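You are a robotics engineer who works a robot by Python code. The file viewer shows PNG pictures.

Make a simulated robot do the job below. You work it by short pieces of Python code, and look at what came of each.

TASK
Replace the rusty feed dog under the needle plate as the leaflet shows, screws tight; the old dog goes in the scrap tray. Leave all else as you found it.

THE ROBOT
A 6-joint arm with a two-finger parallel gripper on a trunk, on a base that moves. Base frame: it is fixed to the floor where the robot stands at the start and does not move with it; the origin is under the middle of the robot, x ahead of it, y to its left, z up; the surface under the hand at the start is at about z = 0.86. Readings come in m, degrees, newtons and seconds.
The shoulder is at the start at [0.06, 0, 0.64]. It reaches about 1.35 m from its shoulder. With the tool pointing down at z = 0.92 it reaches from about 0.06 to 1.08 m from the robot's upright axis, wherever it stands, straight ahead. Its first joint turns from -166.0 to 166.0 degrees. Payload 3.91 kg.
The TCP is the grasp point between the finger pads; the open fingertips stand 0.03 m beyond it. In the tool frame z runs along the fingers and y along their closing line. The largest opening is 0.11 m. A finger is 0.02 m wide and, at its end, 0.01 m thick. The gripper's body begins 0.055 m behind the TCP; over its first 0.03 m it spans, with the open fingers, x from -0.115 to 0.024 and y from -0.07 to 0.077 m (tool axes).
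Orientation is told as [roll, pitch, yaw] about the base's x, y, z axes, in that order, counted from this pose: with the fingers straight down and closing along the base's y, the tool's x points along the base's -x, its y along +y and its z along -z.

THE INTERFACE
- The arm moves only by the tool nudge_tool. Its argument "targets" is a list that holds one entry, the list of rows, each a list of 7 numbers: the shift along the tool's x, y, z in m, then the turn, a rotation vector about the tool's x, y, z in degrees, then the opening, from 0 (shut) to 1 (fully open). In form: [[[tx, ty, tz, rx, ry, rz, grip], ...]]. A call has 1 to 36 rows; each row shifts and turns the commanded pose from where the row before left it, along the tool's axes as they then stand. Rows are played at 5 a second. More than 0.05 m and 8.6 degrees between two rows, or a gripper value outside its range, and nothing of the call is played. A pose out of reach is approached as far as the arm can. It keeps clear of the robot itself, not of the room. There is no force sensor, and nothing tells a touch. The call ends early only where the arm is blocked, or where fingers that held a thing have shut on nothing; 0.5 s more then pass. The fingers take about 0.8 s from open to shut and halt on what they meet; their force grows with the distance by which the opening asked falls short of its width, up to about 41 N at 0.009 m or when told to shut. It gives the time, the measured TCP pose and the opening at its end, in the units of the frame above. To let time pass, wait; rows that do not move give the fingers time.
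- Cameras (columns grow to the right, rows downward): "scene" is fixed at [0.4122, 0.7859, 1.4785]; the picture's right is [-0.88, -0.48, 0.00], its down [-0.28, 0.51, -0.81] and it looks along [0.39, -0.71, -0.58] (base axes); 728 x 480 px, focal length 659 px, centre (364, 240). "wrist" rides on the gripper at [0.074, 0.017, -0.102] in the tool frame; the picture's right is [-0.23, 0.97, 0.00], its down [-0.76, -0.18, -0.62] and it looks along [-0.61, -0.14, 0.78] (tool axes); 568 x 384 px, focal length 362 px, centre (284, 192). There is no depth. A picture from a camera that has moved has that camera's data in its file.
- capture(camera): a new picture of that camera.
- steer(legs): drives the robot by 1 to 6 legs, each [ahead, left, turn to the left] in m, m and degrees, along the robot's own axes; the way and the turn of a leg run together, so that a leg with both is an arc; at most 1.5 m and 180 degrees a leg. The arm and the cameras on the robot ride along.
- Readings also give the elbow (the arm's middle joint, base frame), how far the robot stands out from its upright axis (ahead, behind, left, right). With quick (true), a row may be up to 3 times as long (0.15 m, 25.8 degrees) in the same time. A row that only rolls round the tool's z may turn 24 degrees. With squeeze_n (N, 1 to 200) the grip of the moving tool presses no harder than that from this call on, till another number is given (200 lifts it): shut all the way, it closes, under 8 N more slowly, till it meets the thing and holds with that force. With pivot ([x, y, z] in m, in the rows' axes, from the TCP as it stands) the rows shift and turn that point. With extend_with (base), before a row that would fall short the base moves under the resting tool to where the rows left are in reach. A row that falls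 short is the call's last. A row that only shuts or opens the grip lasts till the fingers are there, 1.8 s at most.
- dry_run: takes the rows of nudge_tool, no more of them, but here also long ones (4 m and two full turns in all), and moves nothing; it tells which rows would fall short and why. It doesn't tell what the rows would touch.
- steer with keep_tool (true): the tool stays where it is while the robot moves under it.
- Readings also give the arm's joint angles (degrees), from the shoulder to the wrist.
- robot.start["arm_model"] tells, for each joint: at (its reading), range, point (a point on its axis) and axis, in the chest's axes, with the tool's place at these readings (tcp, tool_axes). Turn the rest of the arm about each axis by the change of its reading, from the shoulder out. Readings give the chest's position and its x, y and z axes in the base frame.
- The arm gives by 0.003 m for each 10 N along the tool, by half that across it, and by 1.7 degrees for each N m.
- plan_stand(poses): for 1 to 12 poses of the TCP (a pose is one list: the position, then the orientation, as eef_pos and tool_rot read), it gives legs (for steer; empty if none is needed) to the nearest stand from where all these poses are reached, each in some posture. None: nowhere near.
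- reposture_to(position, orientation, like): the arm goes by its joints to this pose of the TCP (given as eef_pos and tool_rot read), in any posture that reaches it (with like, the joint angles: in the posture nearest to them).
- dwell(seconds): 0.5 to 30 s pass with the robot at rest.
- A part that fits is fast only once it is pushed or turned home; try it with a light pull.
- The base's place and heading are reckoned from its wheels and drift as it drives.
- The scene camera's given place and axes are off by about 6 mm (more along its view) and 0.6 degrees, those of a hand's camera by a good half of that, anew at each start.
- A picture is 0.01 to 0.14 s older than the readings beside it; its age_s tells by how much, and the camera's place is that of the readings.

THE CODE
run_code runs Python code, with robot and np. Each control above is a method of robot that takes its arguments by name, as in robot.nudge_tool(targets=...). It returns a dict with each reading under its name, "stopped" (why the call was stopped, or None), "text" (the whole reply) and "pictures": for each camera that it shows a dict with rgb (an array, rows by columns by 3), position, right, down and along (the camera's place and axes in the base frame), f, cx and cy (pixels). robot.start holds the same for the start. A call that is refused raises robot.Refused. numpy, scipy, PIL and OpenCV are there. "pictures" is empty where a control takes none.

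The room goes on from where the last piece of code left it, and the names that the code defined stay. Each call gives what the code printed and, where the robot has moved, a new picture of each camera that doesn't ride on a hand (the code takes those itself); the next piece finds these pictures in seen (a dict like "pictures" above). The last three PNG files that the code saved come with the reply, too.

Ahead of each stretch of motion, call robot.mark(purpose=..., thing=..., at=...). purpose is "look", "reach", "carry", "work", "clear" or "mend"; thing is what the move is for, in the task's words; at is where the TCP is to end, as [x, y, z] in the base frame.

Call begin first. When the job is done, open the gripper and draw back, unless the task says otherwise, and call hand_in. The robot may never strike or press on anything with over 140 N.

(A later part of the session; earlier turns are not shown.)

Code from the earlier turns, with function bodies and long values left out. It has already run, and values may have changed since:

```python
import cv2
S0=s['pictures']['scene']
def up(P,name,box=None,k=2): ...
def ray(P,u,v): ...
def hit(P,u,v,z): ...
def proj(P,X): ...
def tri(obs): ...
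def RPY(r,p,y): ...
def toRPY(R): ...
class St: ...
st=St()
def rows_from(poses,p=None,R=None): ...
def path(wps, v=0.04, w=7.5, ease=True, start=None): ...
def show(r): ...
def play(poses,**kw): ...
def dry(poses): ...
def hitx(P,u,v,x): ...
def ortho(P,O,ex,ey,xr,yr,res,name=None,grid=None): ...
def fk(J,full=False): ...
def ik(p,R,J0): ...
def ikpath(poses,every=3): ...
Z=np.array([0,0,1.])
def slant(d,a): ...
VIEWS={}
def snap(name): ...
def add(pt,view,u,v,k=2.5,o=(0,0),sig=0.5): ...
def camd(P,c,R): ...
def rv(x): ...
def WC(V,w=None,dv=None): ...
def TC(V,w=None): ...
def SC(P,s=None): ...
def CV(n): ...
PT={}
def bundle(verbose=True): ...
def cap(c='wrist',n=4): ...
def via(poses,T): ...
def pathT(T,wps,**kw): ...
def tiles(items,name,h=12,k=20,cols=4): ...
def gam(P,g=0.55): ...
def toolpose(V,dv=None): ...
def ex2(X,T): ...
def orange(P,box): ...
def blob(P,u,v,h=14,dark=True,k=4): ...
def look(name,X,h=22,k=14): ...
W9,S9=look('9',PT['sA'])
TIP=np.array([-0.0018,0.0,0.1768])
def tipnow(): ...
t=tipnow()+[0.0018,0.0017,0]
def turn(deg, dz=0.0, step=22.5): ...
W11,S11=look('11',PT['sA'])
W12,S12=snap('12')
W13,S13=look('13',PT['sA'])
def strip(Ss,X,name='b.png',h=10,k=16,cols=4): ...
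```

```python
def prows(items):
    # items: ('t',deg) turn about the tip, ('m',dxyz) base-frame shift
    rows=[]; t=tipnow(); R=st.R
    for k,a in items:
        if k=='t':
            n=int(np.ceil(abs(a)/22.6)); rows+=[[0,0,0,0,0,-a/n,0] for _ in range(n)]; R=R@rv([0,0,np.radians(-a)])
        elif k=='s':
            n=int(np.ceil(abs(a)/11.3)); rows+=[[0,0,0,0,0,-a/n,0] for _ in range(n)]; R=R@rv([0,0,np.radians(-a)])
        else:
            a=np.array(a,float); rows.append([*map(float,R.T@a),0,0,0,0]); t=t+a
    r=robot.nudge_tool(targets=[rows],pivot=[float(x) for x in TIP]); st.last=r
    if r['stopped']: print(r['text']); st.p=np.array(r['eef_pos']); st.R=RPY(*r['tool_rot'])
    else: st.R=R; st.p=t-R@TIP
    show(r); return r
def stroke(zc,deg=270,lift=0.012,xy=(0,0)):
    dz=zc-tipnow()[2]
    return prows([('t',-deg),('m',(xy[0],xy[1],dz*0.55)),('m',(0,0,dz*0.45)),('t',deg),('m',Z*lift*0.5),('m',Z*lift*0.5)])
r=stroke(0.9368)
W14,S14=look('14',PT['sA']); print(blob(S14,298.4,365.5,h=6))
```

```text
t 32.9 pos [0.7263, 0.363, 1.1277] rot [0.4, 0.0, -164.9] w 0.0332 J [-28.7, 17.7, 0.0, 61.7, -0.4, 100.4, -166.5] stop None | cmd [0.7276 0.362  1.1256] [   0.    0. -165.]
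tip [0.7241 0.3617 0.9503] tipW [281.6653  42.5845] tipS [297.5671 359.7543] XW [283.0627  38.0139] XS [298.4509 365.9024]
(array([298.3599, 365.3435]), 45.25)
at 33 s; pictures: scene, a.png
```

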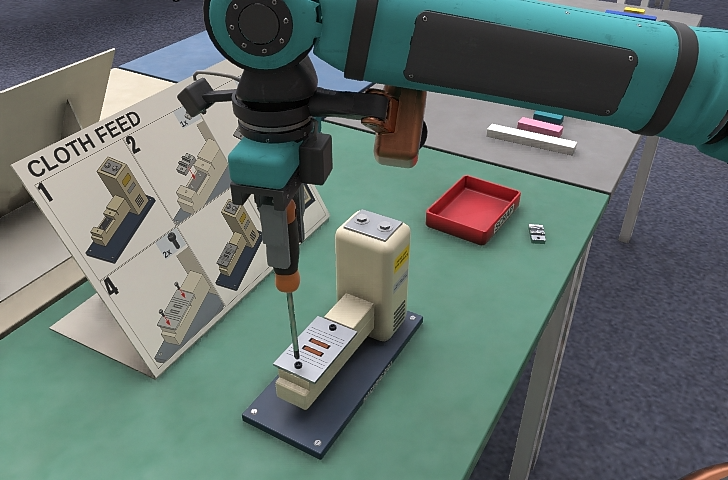

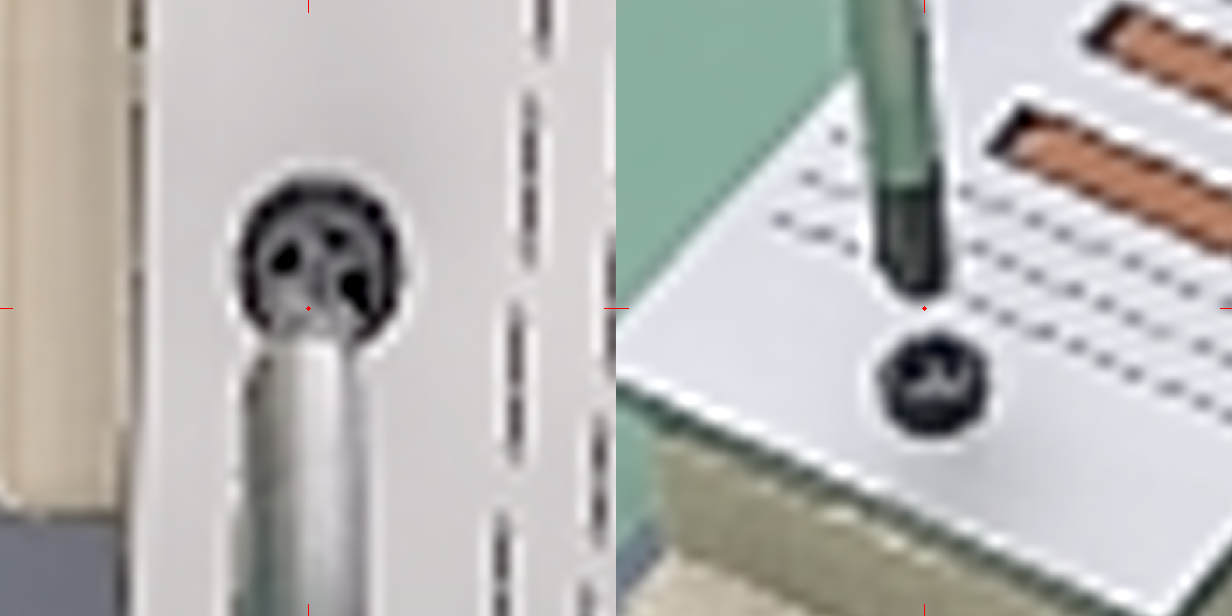

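```python
Ss=[S14]; vprev=365.34; zc=0.9368
for i in range(2):
    zc+=0.00053; r=stroke(zc)
    W,S=look('15_%d'%i,PT['sA']); Ss.append(S); q,a=blob(S,298.4,vprev-0.3,h=6); print(q,a)
    d=vprev-q[1]; vprev=q[1]
    if r['stopped'] or not 0.12<d<0.6: break
strip(Ss,PT['sA'])
```

```text
t 39.0 pos [0.7271, 0.3616, 1.1295] rot [0.2, 0.1, -164.9] w 0.0332 J [-28.5, 17.5, 0.0, 61.9, -0.2, 100.3, -166.6] stop None | cmd [0.7276 0.362  1.1261] [   0.    0. -165.]
tip [0.724  0.3603 0.9512] tipW [281.6653  42.5845] tipS [298.2714 358.412 ] XW [281.2657  37.524 ] XS [298.4509 365.9024]
[298.3029 365.0708] 46.3125
t 45.1 pos [0.7271, 0.3624, 1.128] rot [0.2, -0.1, -164.9] w 0.0332 J [-28.5, 17.7, 0.0, 61.5, -0.1, 100.5, -166.5] stop None | cmd [0.7276 0.362  1.1267] [   0.    0. -165.]
tip [0.7241 0.3605 0.9514] tipW [281.6653  42.5845] tipS [298.067  358.3886] XW [281.5981  37.5072] XS [298.4509 365.9024]
[298.3146 364.8541] 47.75
at 45 s; pictures: scene, a.png, b.png
```

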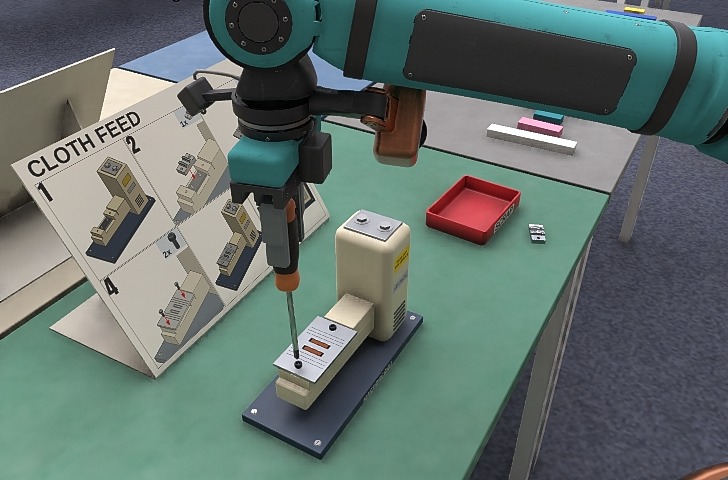

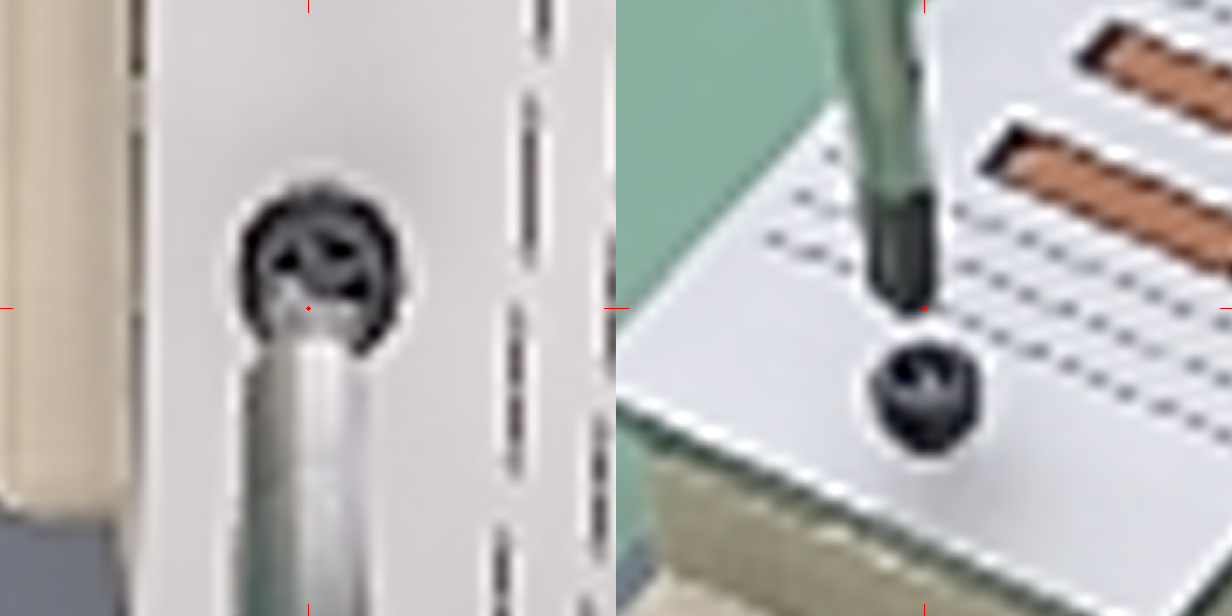

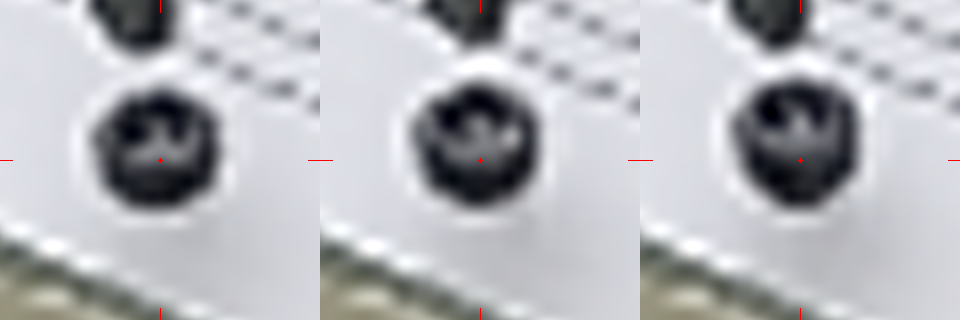

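```python
def headv(S,X,hs=np.arange(-0.001,0.012,0.00005)):
    # fit the head's rise by a rendered silhouette (head + shank), tip region left out
    C=SC(S); u0,v0=proj(C,X); x0,y0=int(u0)-7,int(v0)-14; g=S['rgb'][y0:y0+21,x0:x0+15].astype(float).mean(2)
    dk=np.clip((190-g)/110,0,1); best=[]
    th=np.linspace(0,2*np.pi,24); ring=np.c_[np.cos(th),np.sin(th),0*th]
    def hull(r,z0,z1):
        P=np.vstack([X+ring*r+Z*z0,X+ring*r+Z*z1]); q=P-C['position']; zz=q@C['along']
        uv=np.c_[C['cx']+C['f']*(q@C['right'])/zz-x0,C['cy']+C['f']*(q@C['down'])/zz-y0]
        return cv2.convexHull(np.round((uv*16-0.5)).astype(np.int32))
    for h in hs:
        m=np.zeros((21*16,15*16),np.uint8); cv2.fillConvexPoly(m,hull(0.0038,h-0.0011,h+0.0011),255); cv2.fillConvexPoly(m,hull(0.0022,-0.0018,h),255)
        m=cv2.resize(m,(15,21),interpolation=cv2.INTER_AREA)/255.
        best.append(((m-dk)**2).sum())
    return hs[int(np.argmin(best))]*1000
print([round(headv(S,PT['sA']),2) for S in [S9,S13]+Ss])
hp=headv(Ss[-1],PT['sA'])
for i in range(2):
    zc+=0.00053; r=stroke(zc)
    W,S=look('16_%d'%i,PT['sA']); Ss.append(S); h=headv(S,PT['sA']); print(h)
    d=h-hp; hp=h
    if r['stopped'] or not 0.33<d<0.8: break
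strip(Ss,PT['sA'])
```

```text
[np.float64(-0.7), np.float64(0.55), np.float64(1.65), np.float64(2.45), np.float64(2.9)]
t 51.2 pos [0.7267, 0.3608, 1.1285] rot [0.1, 0.1, -165.1] w 0.0332 J [-28.6, 17.7, 0.0, 61.6, -0.2, 100.5, -166.4] stop None | cmd [0.7276 0.362  1.1272] [   0.    0. -165.]
tip [0.7248 0.3607 0.9521] tipW [281.6653  42.5845] tipS [297.3828 357.8164] XW [281.8259  38.3631] XS [298.4509 365.9024]
3.400000000000002
t 57.2 pos [0.727, 0.362, 1.1311] rot [0.1, 0.1, -165.1] w 0.0332 J [-28.6, 17.7, 0.0, 61.4, -0.2, 100.6, -166.4] stop None | cmd [0.7276 0.362  1.1277] [   0.    0. -165.]
tip [0.7252 0.3607 0.9542] tipW [281.6653  42.5845] tipS [296.9676 356.3658] XW [281.7658  38.1604] XS [298.4509 365.9024]
3.9000000000000026
at 57 s; pictures: scene, a.png, b.png
```

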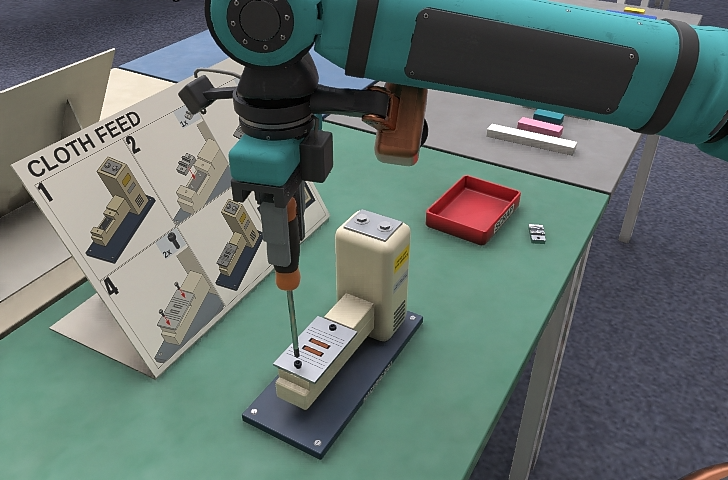

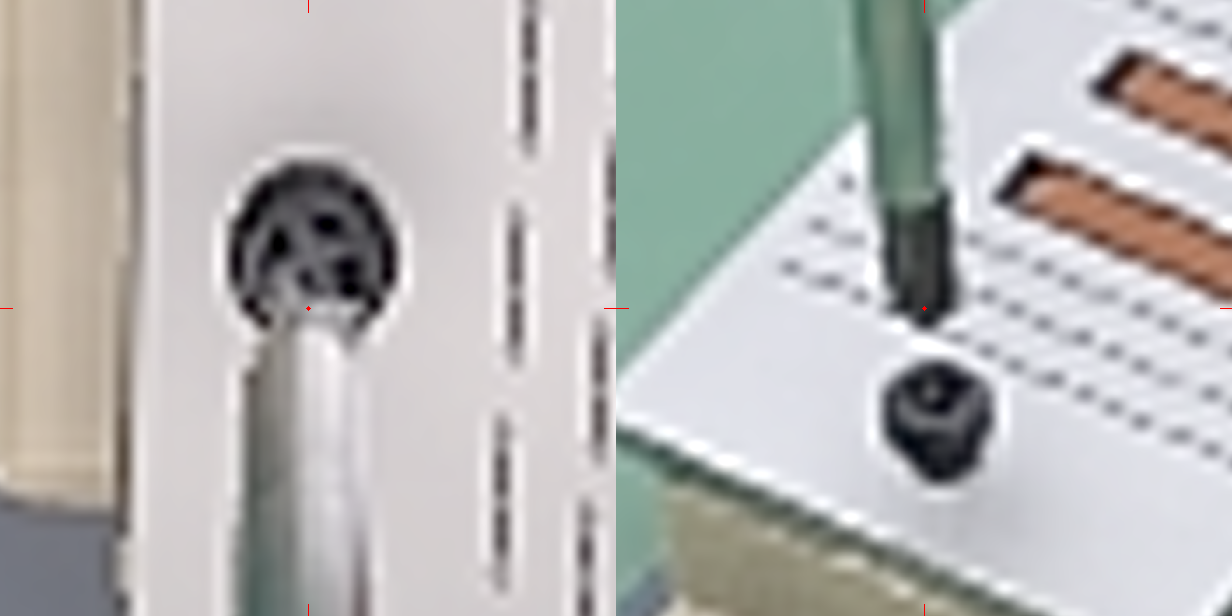

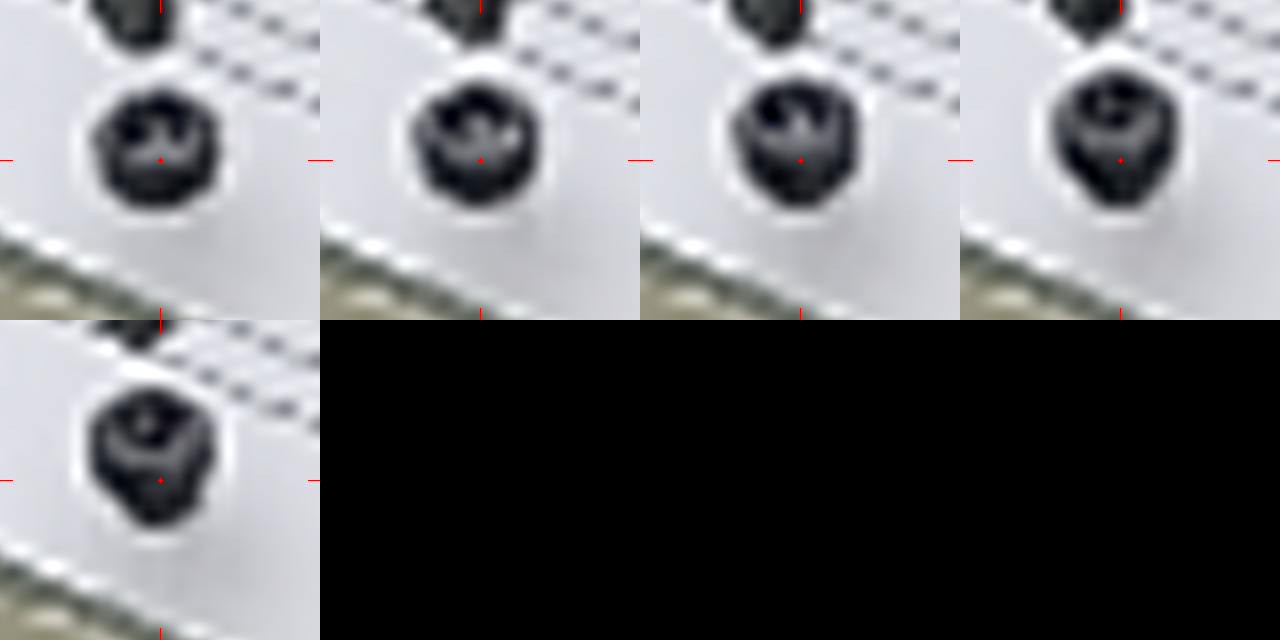

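```python
Wn=cap(n=12); Sn=cap('scene',n=12)
VIEWS['16_1']['rgb']=Wn['rgb']; VIEWS['16_1']['S']=Sn
names=['14','15_1','16_0','16_1']
tiles([(gam(VIEWS[n],0.6),282,42) for n in names],'a.png',h=24,k=14,cols=2)
tiles([(gam(VIEWS[n]['S'],0.6),298.5,362) for n in names],'b.png',h=12,k=14,cols=4)
for n in ['13']+names:
    V=VIEWS[n]; C=WC(V); qb,_=blob(C,*proj(C,PT['sB']),h=9); qa,_=blob(C,282.5,39,h=8); print(n,qa,qb,qa-qb,blob(V['S'],298.3,364.7,h=6))
```

```text
13 [282.887   39.6902] [378.3047  44.007 ] [-95.4177  -4.3169] (array([298.3629, 365.6771]), 44.59375)
14 [282.5299  39.4367] [377.5408  43.7623] [-95.0109  -4.3256] (array([298.3591, 365.3411]), 45.28125)
15_1 [282.5263  40.0248] [377.5712  43.9198] [-95.045  -3.895] (array([298.3146, 364.8541]), 47.75)
16_0 [282.4709  40.3005] [377.3921  43.3571] [-94.9212  -3.0566] (array([298.2767, 364.5846]), 49.625)
16_1 [281.9448  38.5095] [376.8116  42.5431] [-94.8667  -4.0336] (array([297.9959, 364.4676]), 50.8125)
at 57 s; pictures: a.png, b.png
```

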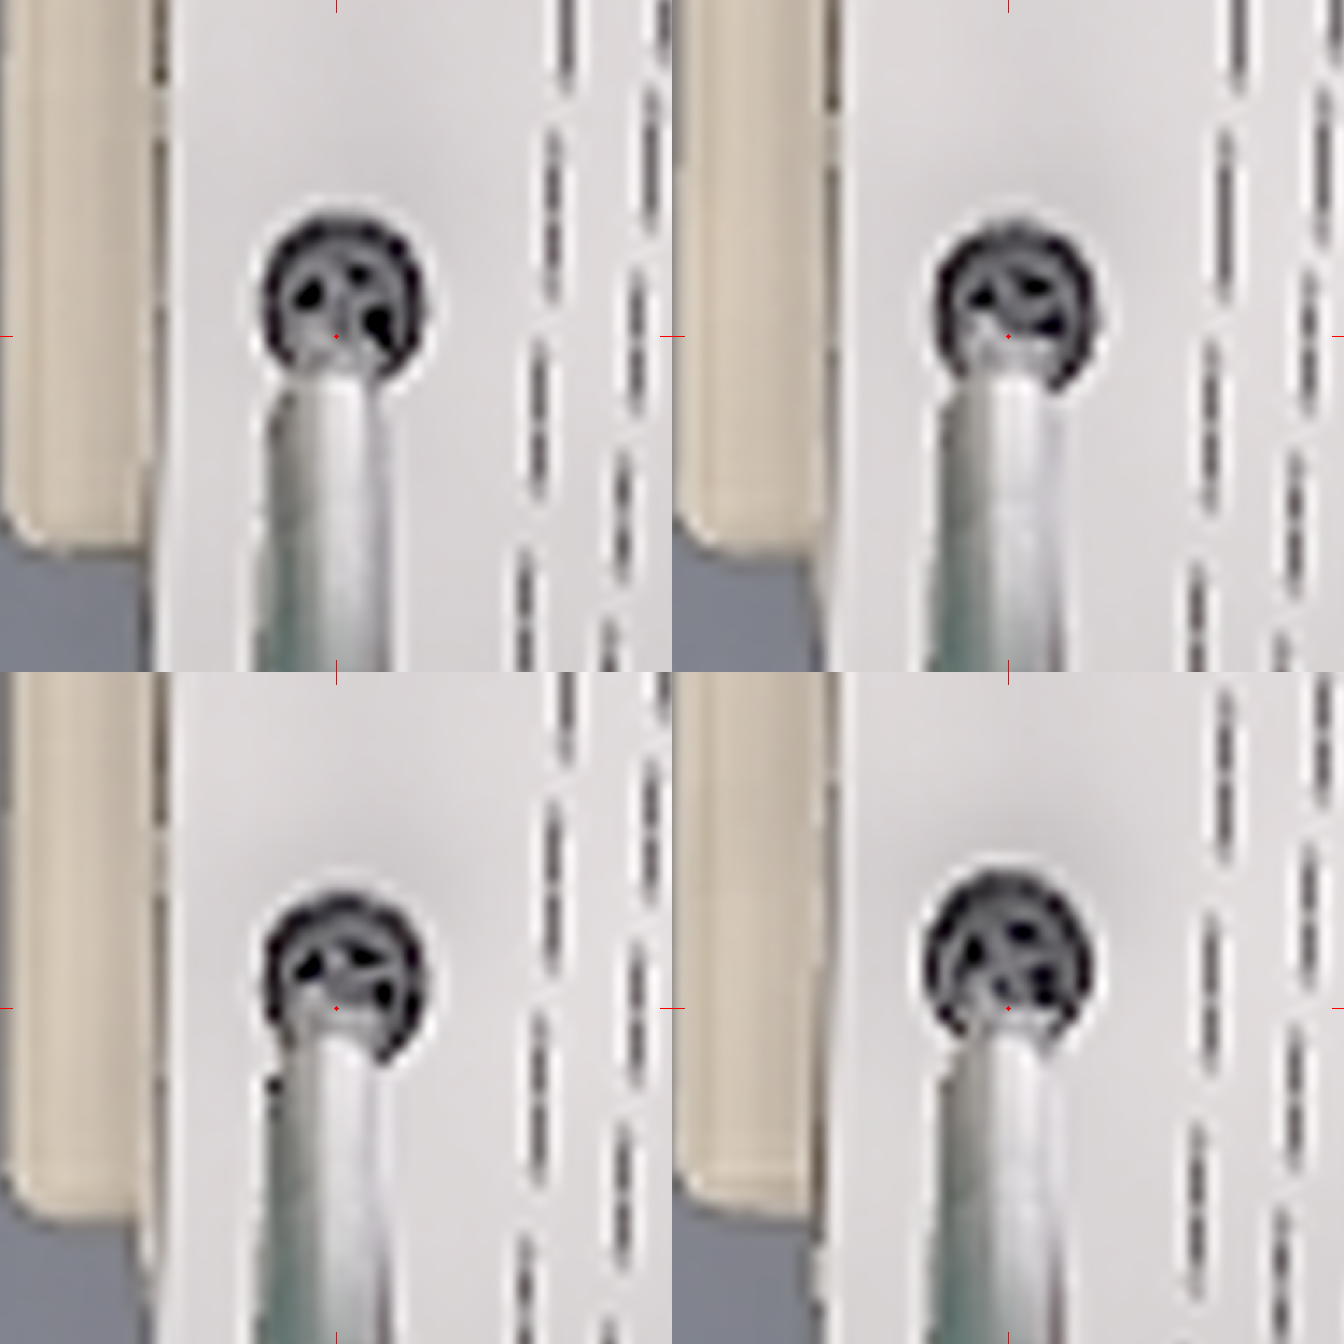

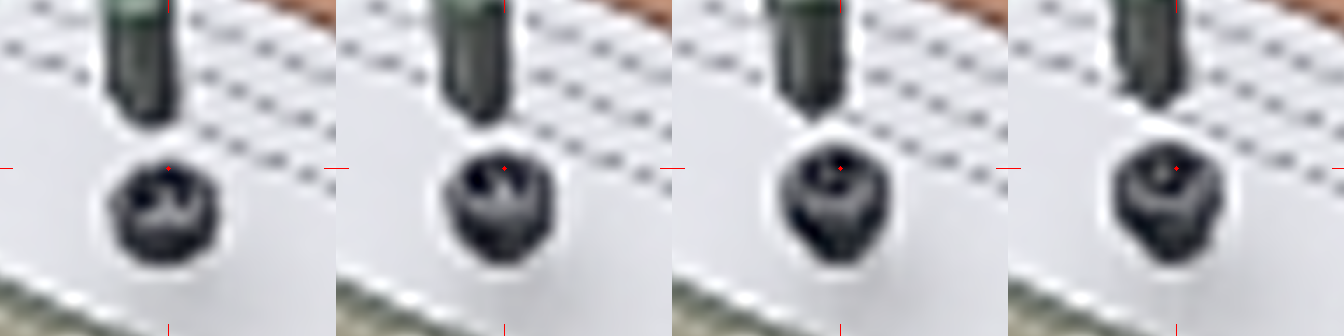

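```python
TIP=np.array([-0.0014,0.0,0.1768])
def yawnow(): return -(st.last['joint angles'][6]+st.last['joint angles'][0])
def swing(t1,dyaw,arc=0.004):
    n=max(3,int(np.ceil(abs(dyaw)/23)),int(np.ceil(np.linalg.norm(t1-tipnow())/0.025))); t0=tipnow(); ps=[]
    for i in range(1,n+1):
        f=i/n; s=f*f*(3-2*f); R=rv([0,0,np.radians(dyaw*f)])@st.R; t=t0+(t1-t0)*s+Z*arc*np.sin(np.pi*f); ps.append((t-R@TIP,R,0))
    return play(ps,quick=True)
tB=np.r_[PT['sB'][:2]+[0.0010,0.0007],0.946]
robot.mark(purpose='reach',thing='inner plate screw',at=(tB+Z*0.177).round(4).tolist())
r=swing(tB,-315)
W17,S17=look('17',PT['sB'])
```

```text
t 60.8 pos [0.7234, 0.2897, 1.1249] rot [0.1, -0.1, -119.8] w 0.0332 J [-23.7, 13.7, 0.0, 67.6, -0.2, 98.5, 143.5] stop None | cmd [0.7249 0.2903 1.1228] [   0.    0. -120.]
tip [0.7236 0.2888 0.9472] tipW [281.5365  42.0246] tipS [332.2123 322.8291] XW [281.5928  39.7335] XS [332.7888 327.4201]
at 61 s; pictures: scene, a.png
```

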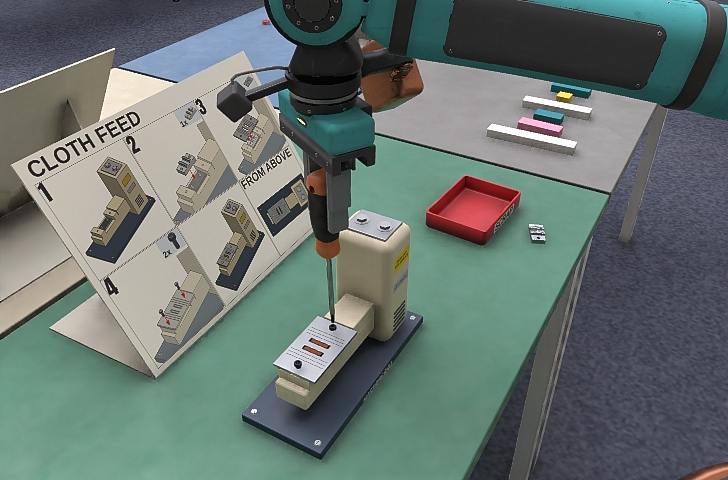

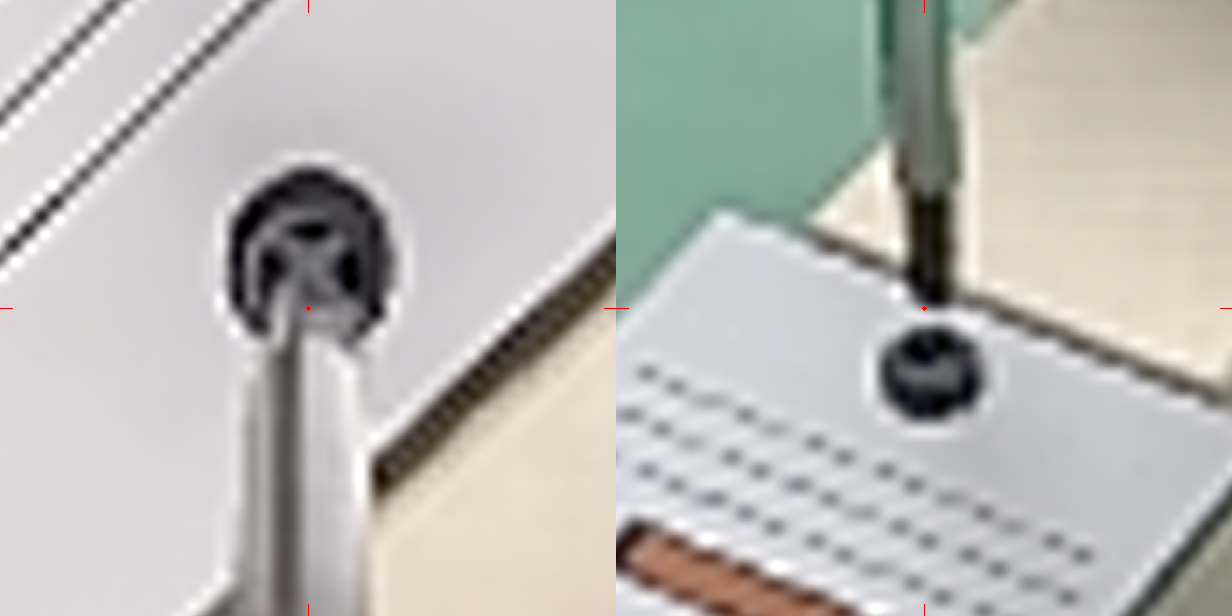

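```python
robot.mark(purpose='work',thing='inner plate screw',at=[0.7245,0.2895,1.116])
zc=0.9363; dz=zc-tipnow()[2]
r=prows([('m',Z*dz*0.55),('m',Z*dz*0.45),('t',308),('m',Z*0.006),('m',Z*0.006)])
W,S=look('18',PT['sB']); Sb=[S17,S]; q,a=blob(S,332.8,327,h=6); print(q,a); vprev=q[1]
if vprev<327.4:
  for i in range(4):
    zc+=0.00053; r=stroke(zc)
    W,S=look('19_%d'%i,PT['sB']); Sb.append(S); q,a=blob(S,332.8,vprev-0.3,h=6); print(q,a)
    d=vprev-q[1]; vprev=q[1]
    if r['stopped'] or not 0.1<d<0.6: break
strip(Sb,PT['sB'])
```

```text
t 64.9 pos [0.7257, 0.289, 1.1281] rot [0.0, -0.3, -172.2] w 0.0332 J [-23.5, 14.0, 0.0, 66.9, 0.0, 99.1, -164.3] stop None | cmd [0.7256 0.2893 1.1251] [   0.    0. -172.]
tip [0.7234 0.2899 0.9501] tipW [281.5365  42.0246] tipS [331.8552 321.5806] XW [283.5215  37.7329] XS [332.7888 327.4201]
[332.8378 327.3376] 37.59375
t 71.3 pos [0.7237, 0.2894, 1.1285] rot [0.2, 0.2, -172.1] w 0.0332 J [-23.7, 13.8, 0.0, 67.1, -0.4, 98.8, -164.3] stop None | cmd [0.7256 0.2893 1.1256] [   0.    0. -172.]
tip [0.7226 0.2886 0.9516] tipW [281.5365  42.0246] tipS [332.9625 320.1962] XW [281.6267  36.3122] XS [332.7888 327.4201]
[332.7633 326.8579] 36.78125
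t 77.4 pos [0.7256, 0.2885, 1.1286] rot [-0.1, 0.1, -172.0] w 0.0332 J [-23.4, 13.7, 0.0, 67.2, 0.1, 98.8, -164.6] stop None | cmd [0.7256 0.2893 1.1262] [   0.    0. -172.]
tip [0.7238 0.2879 0.9517] tipW [281.5365  42.0246] tipS [332.3527 319.4654] XW [281.016   38.0408] XS [332.7888 327.4201]
[332.7934 326.569 ] 39.0625
t 83.6 pos [0.7257, 0.2876, 1.1284] rot [0.1, 0.0, -172.0] w 0.0332 J [-23.5, 13.9, 0.0, 66.9, -0.1, 99.0, -164.5] stop None | cmd [0.7256 0.2893 1.1267] [   0.    0. -172.]
tip [0.7233 0.2878 0.952 ] tipW [281.5365  42.0246] tipS [332.7734 319.3816] XW [280.6944  37.284 ] XS [332.7888 327.4201]
[333.6123 325.5601] 56.96875
at 84 s; pictures: scene, a.png, b.png
```

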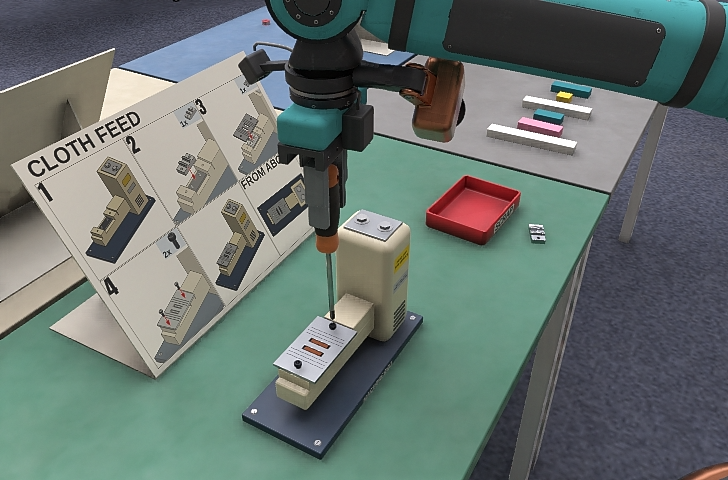

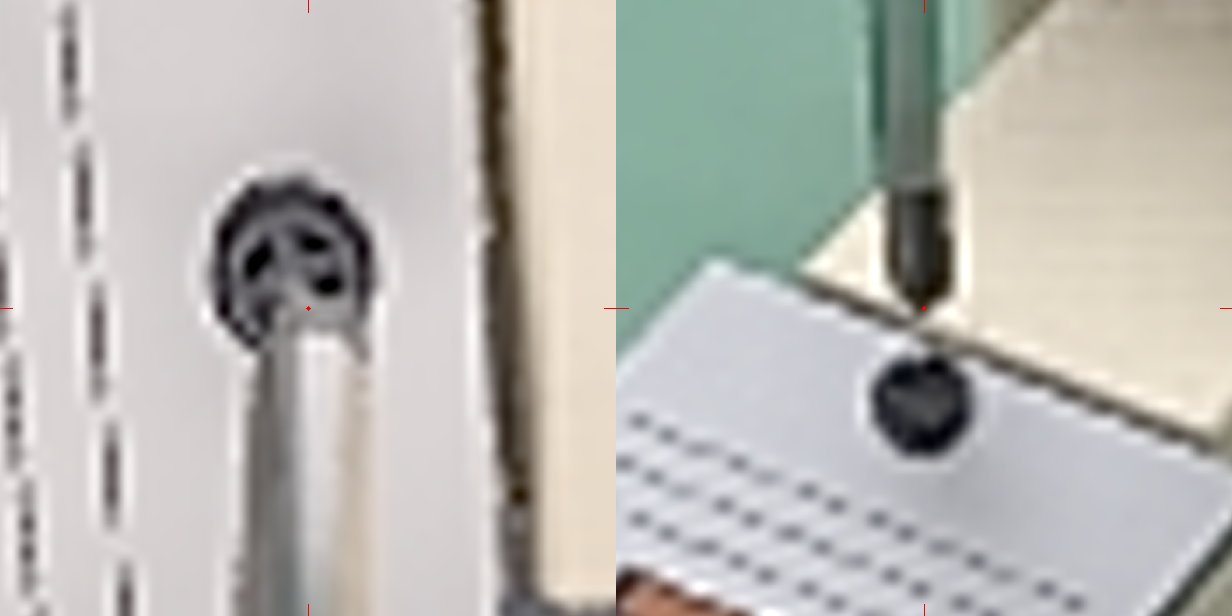

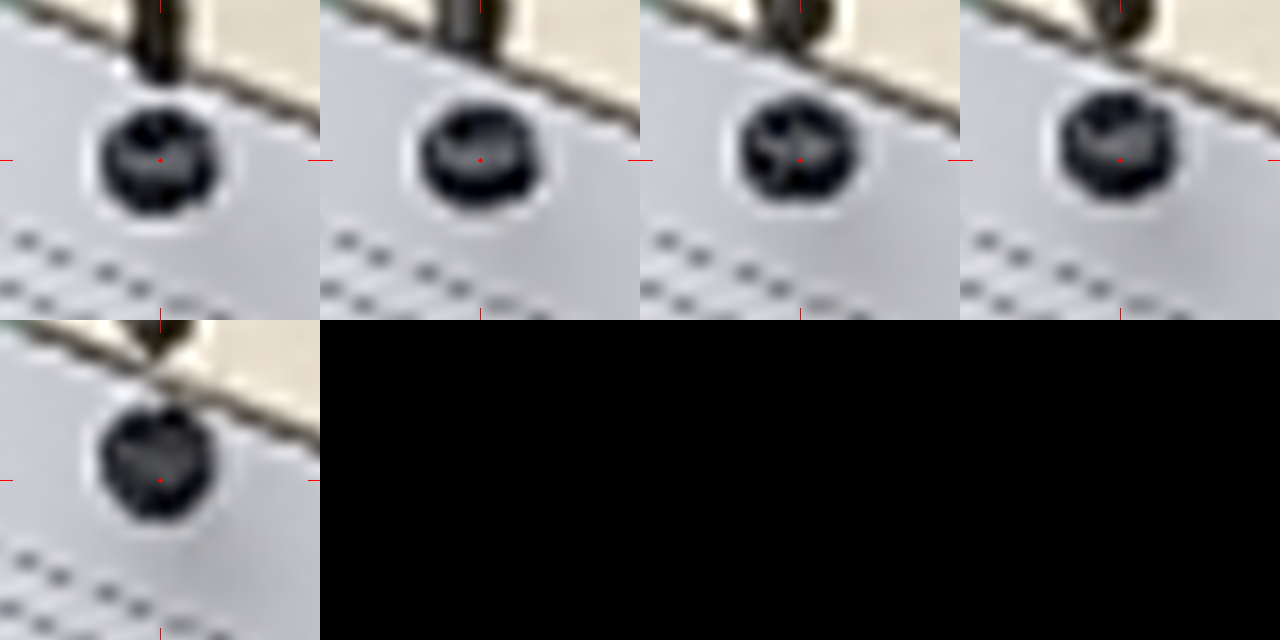

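```python
zc+=0.00053; r=stroke(zc,xy=(0,0.0004))
W,S=look('20',PT['sB']); Sb.append(S)
zc+=0.0007; dz=zc-tipnow()[2]
r=prows([('t',-270),('m',Z*dz*0.55),('m',Z*dz*0.45),('t',270)]+[('m',Z*0.002)]*5)
W,S=look('21',PT['sB']); Sb.append(S)
strip(Sb[-4:],PT['sB'])
tiles([(gam(VIEWS[n],0.6),282,42) for n in ('19_2','20','21')],'c.png',h=20,k=11,cols=3)
```

```text
t 89.7 pos [0.725, 0.2881, 1.1294] rot [0.1, 0.0, -171.9] w 0.0332 J [-23.5, 13.9, 0.0, 66.9, -0.1, 99.0, -164.6] stop None | cmd [0.7256 0.2897 1.1272] [   0.    0. -172.]
tip [0.7226 0.288  0.9524] tipW [281.5365  42.0246] tipS [333.2092 319.4254] XW [280.8692  36.093 ] XS [332.7888 327.4201]
t 96.3 pos [0.7251, 0.2882, 1.1289] rot [0.0, 0.1, -172.2] w 0.0332 J [-23.5, 13.9, 0.0, 66.9, 0.0, 98.9, -164.4] stop None | cmd [0.7256 0.2897 1.1259] [   0.    0. -172.]
tip [0.7244 0.2884 0.9515] tipW [281.5365  42.0246] tipS [331.7703 319.6906] XW [281.6281  38.8614] XS [332.7888 327.4201]
at 96 s; pictures: scene, a.png, b.png, c.png
```

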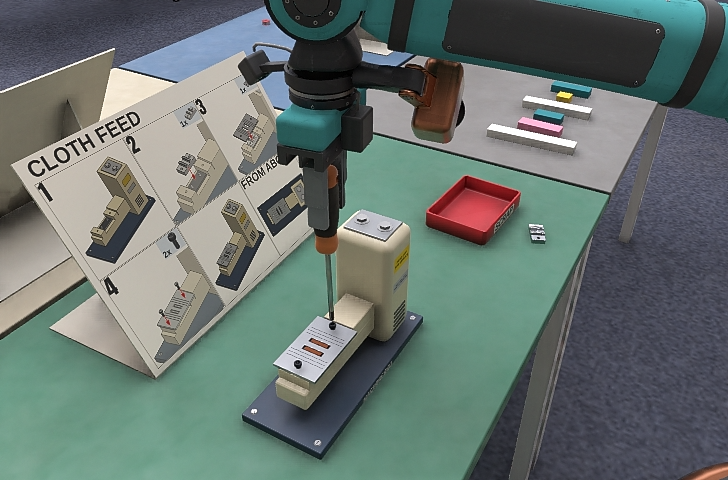

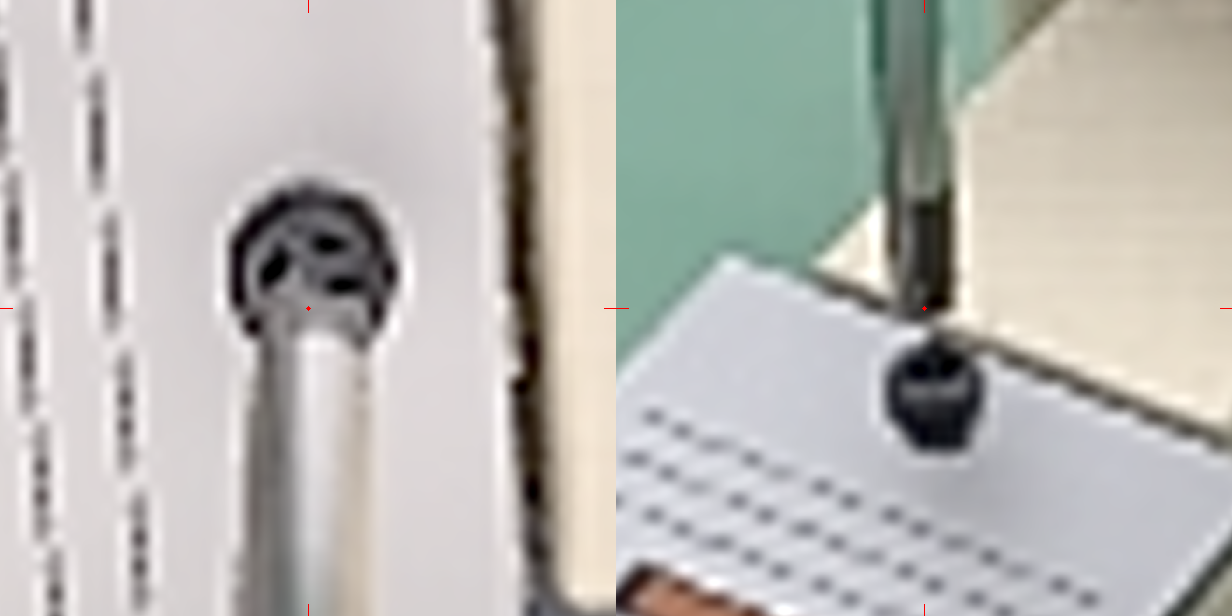

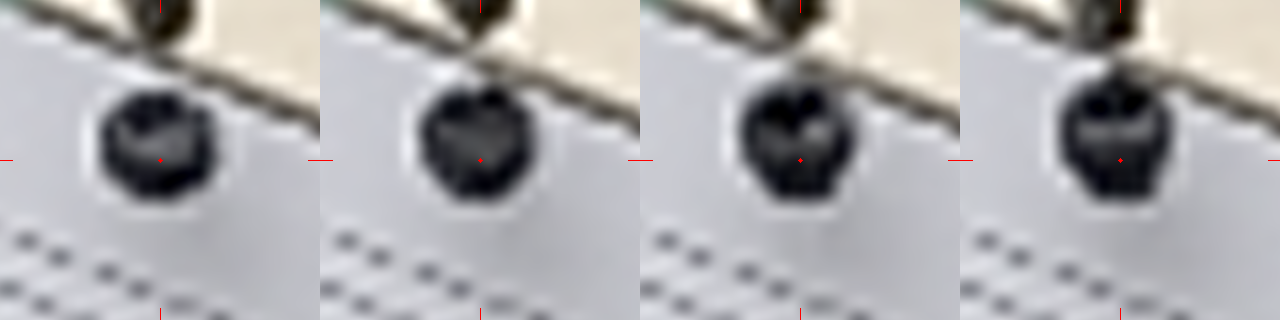

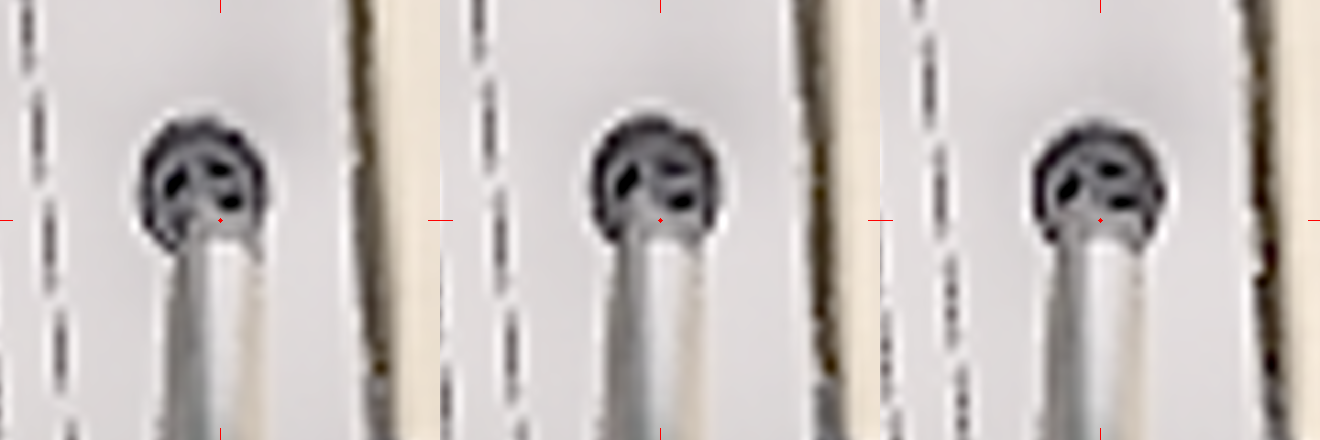

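```python
Sn=cap('scene',n=16); Sb[-1]=Sn
from scipy.optimize import minimize
def headfit(S,X,h0,rad=0.0037,hh=0.0013):
    C=SC(S); u0,v0=proj(C,X); x0,y0=int(u0)-7,int(v0)-10; g=S['rgb'][y0:y0+17,x0:x0+15].astype(float).mean(2)
    bg=np.median(g[12:]); dk=np.clip((bg*0.92-g)/(bg*0.5),0,1)
    th=np.linspace(0,2*np.pi,40); ring=np.c_[np.cos(th),np.sin(th),0*th]; K=32
    def hull(c,r,z0,z1):
        P=np.vstack([c+ring*r+Z*z0,c+ring*r+Z*z1]); q=P-C['position']; zz=q@C['along']
        uv=np.c_[C['cx']+C['f']*(q@C['right'])/zz-x0,C['cy']+C['f']*(q@C['down'])/zz-y0]
        return cv2.convexHull(np.round((uv*K-0.5)).astype(np.int32))
    def ren(h,dx,gr=0):
        m=np.zeros((17*K,15*K),np.uint8); c=X+C['right']*dx
        cv2.fillConvexPoly(m,hull(c,rad+gr,h-hh,h+hh),255); cv2.fillConvexPoly(m,hull(X,0.0023+gr,-0.0018,h),255)
        return cv2.resize(m,(15,17),interpolation=cv2.INTER_AREA)/255.
    w=(ren(h0,0,0.0007)>0.3)&~(ren(h0,0,-0.0012)>0.7)
    b=min((((ren(h,dx)-dk)**2*w).sum(),h,dx) for h in h0+np.arange(-0.0012,0.0012,0.00005) for dx in np.arange(-0.0008,0.0008,0.0001))
    return round(b[1]*1000,2),round(b[2]*1000,2)
print('A',[tuple(map(float,headfit(S,PT['sA'],min(i,5.3)*0.00053))) for i,S in enumerate([S9,S13]+Ss+[Sn])])
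print('B',[tuple(map(float,headfit(S,PT['sB'],min(i,5.3)*0.00053))) for i,S in enumerate(Sb)])
```

```text
A [(-0.7, -0.1), (0.53, 0.1), (0.71, 0.1), (2.14, -0.2), (2.72, -0.1), (3.5, -0.2), (3.66, -0.4), (3.66, -0.4)]
B [(-0.05, -0.2), (0.13, -0.2), (1.41, -0.3), (2.09, -0.3), (2.42, -0.3), (3.3, -0.3), (3.86, -0.2)]
at 96 s; pictures: none, as the robot has not moved
```

```python
zc+=0.0005; dz=zc-tipnow()[2]
r=prows([('t',-270),('m',Z*dz*0.55),('m',Z*dz*0.45),('t',270)]+[('m',Z*0.003)]*4)
W,S=look('22',PT['sB']); Sb.append(cap('scene',n=12))
strip(Sb[-3:],PT['sB'],k=22)
tiles([(gam(VIEWS[n],0.6),282,42) for n in ('20','21','22')],'c.png',h=20,k=11,cols=3)
print(headfit(Sb[-1],PT['sB'],0.0033),headfit(Sb[-2],PT['sB'],0.0033))
```

```text
t 102.7 pos [0.7237, 0.2892, 1.1302] rot [0.3, 0.1, -171.9] w 0.0332 J [-23.7, 13.8, 0.0, 66.8, -0.3, 99.1, -164.4] stop None | cmd [0.7256 0.2897 1.1284] [   0.    0. -172.]
tip [0.7219 0.2888 0.9534] tipW [281.5365  42.0246] tipS [333.3659 319.3474] XW [281.7885  34.604 ] XS [332.7888 327.4201]
(np.float64(3.85), np.float64(-0.1)) (np.float64(3.85), np.float64(-0.2))
at 103 s; pictures: scene, a.png, b.png, c.png
```

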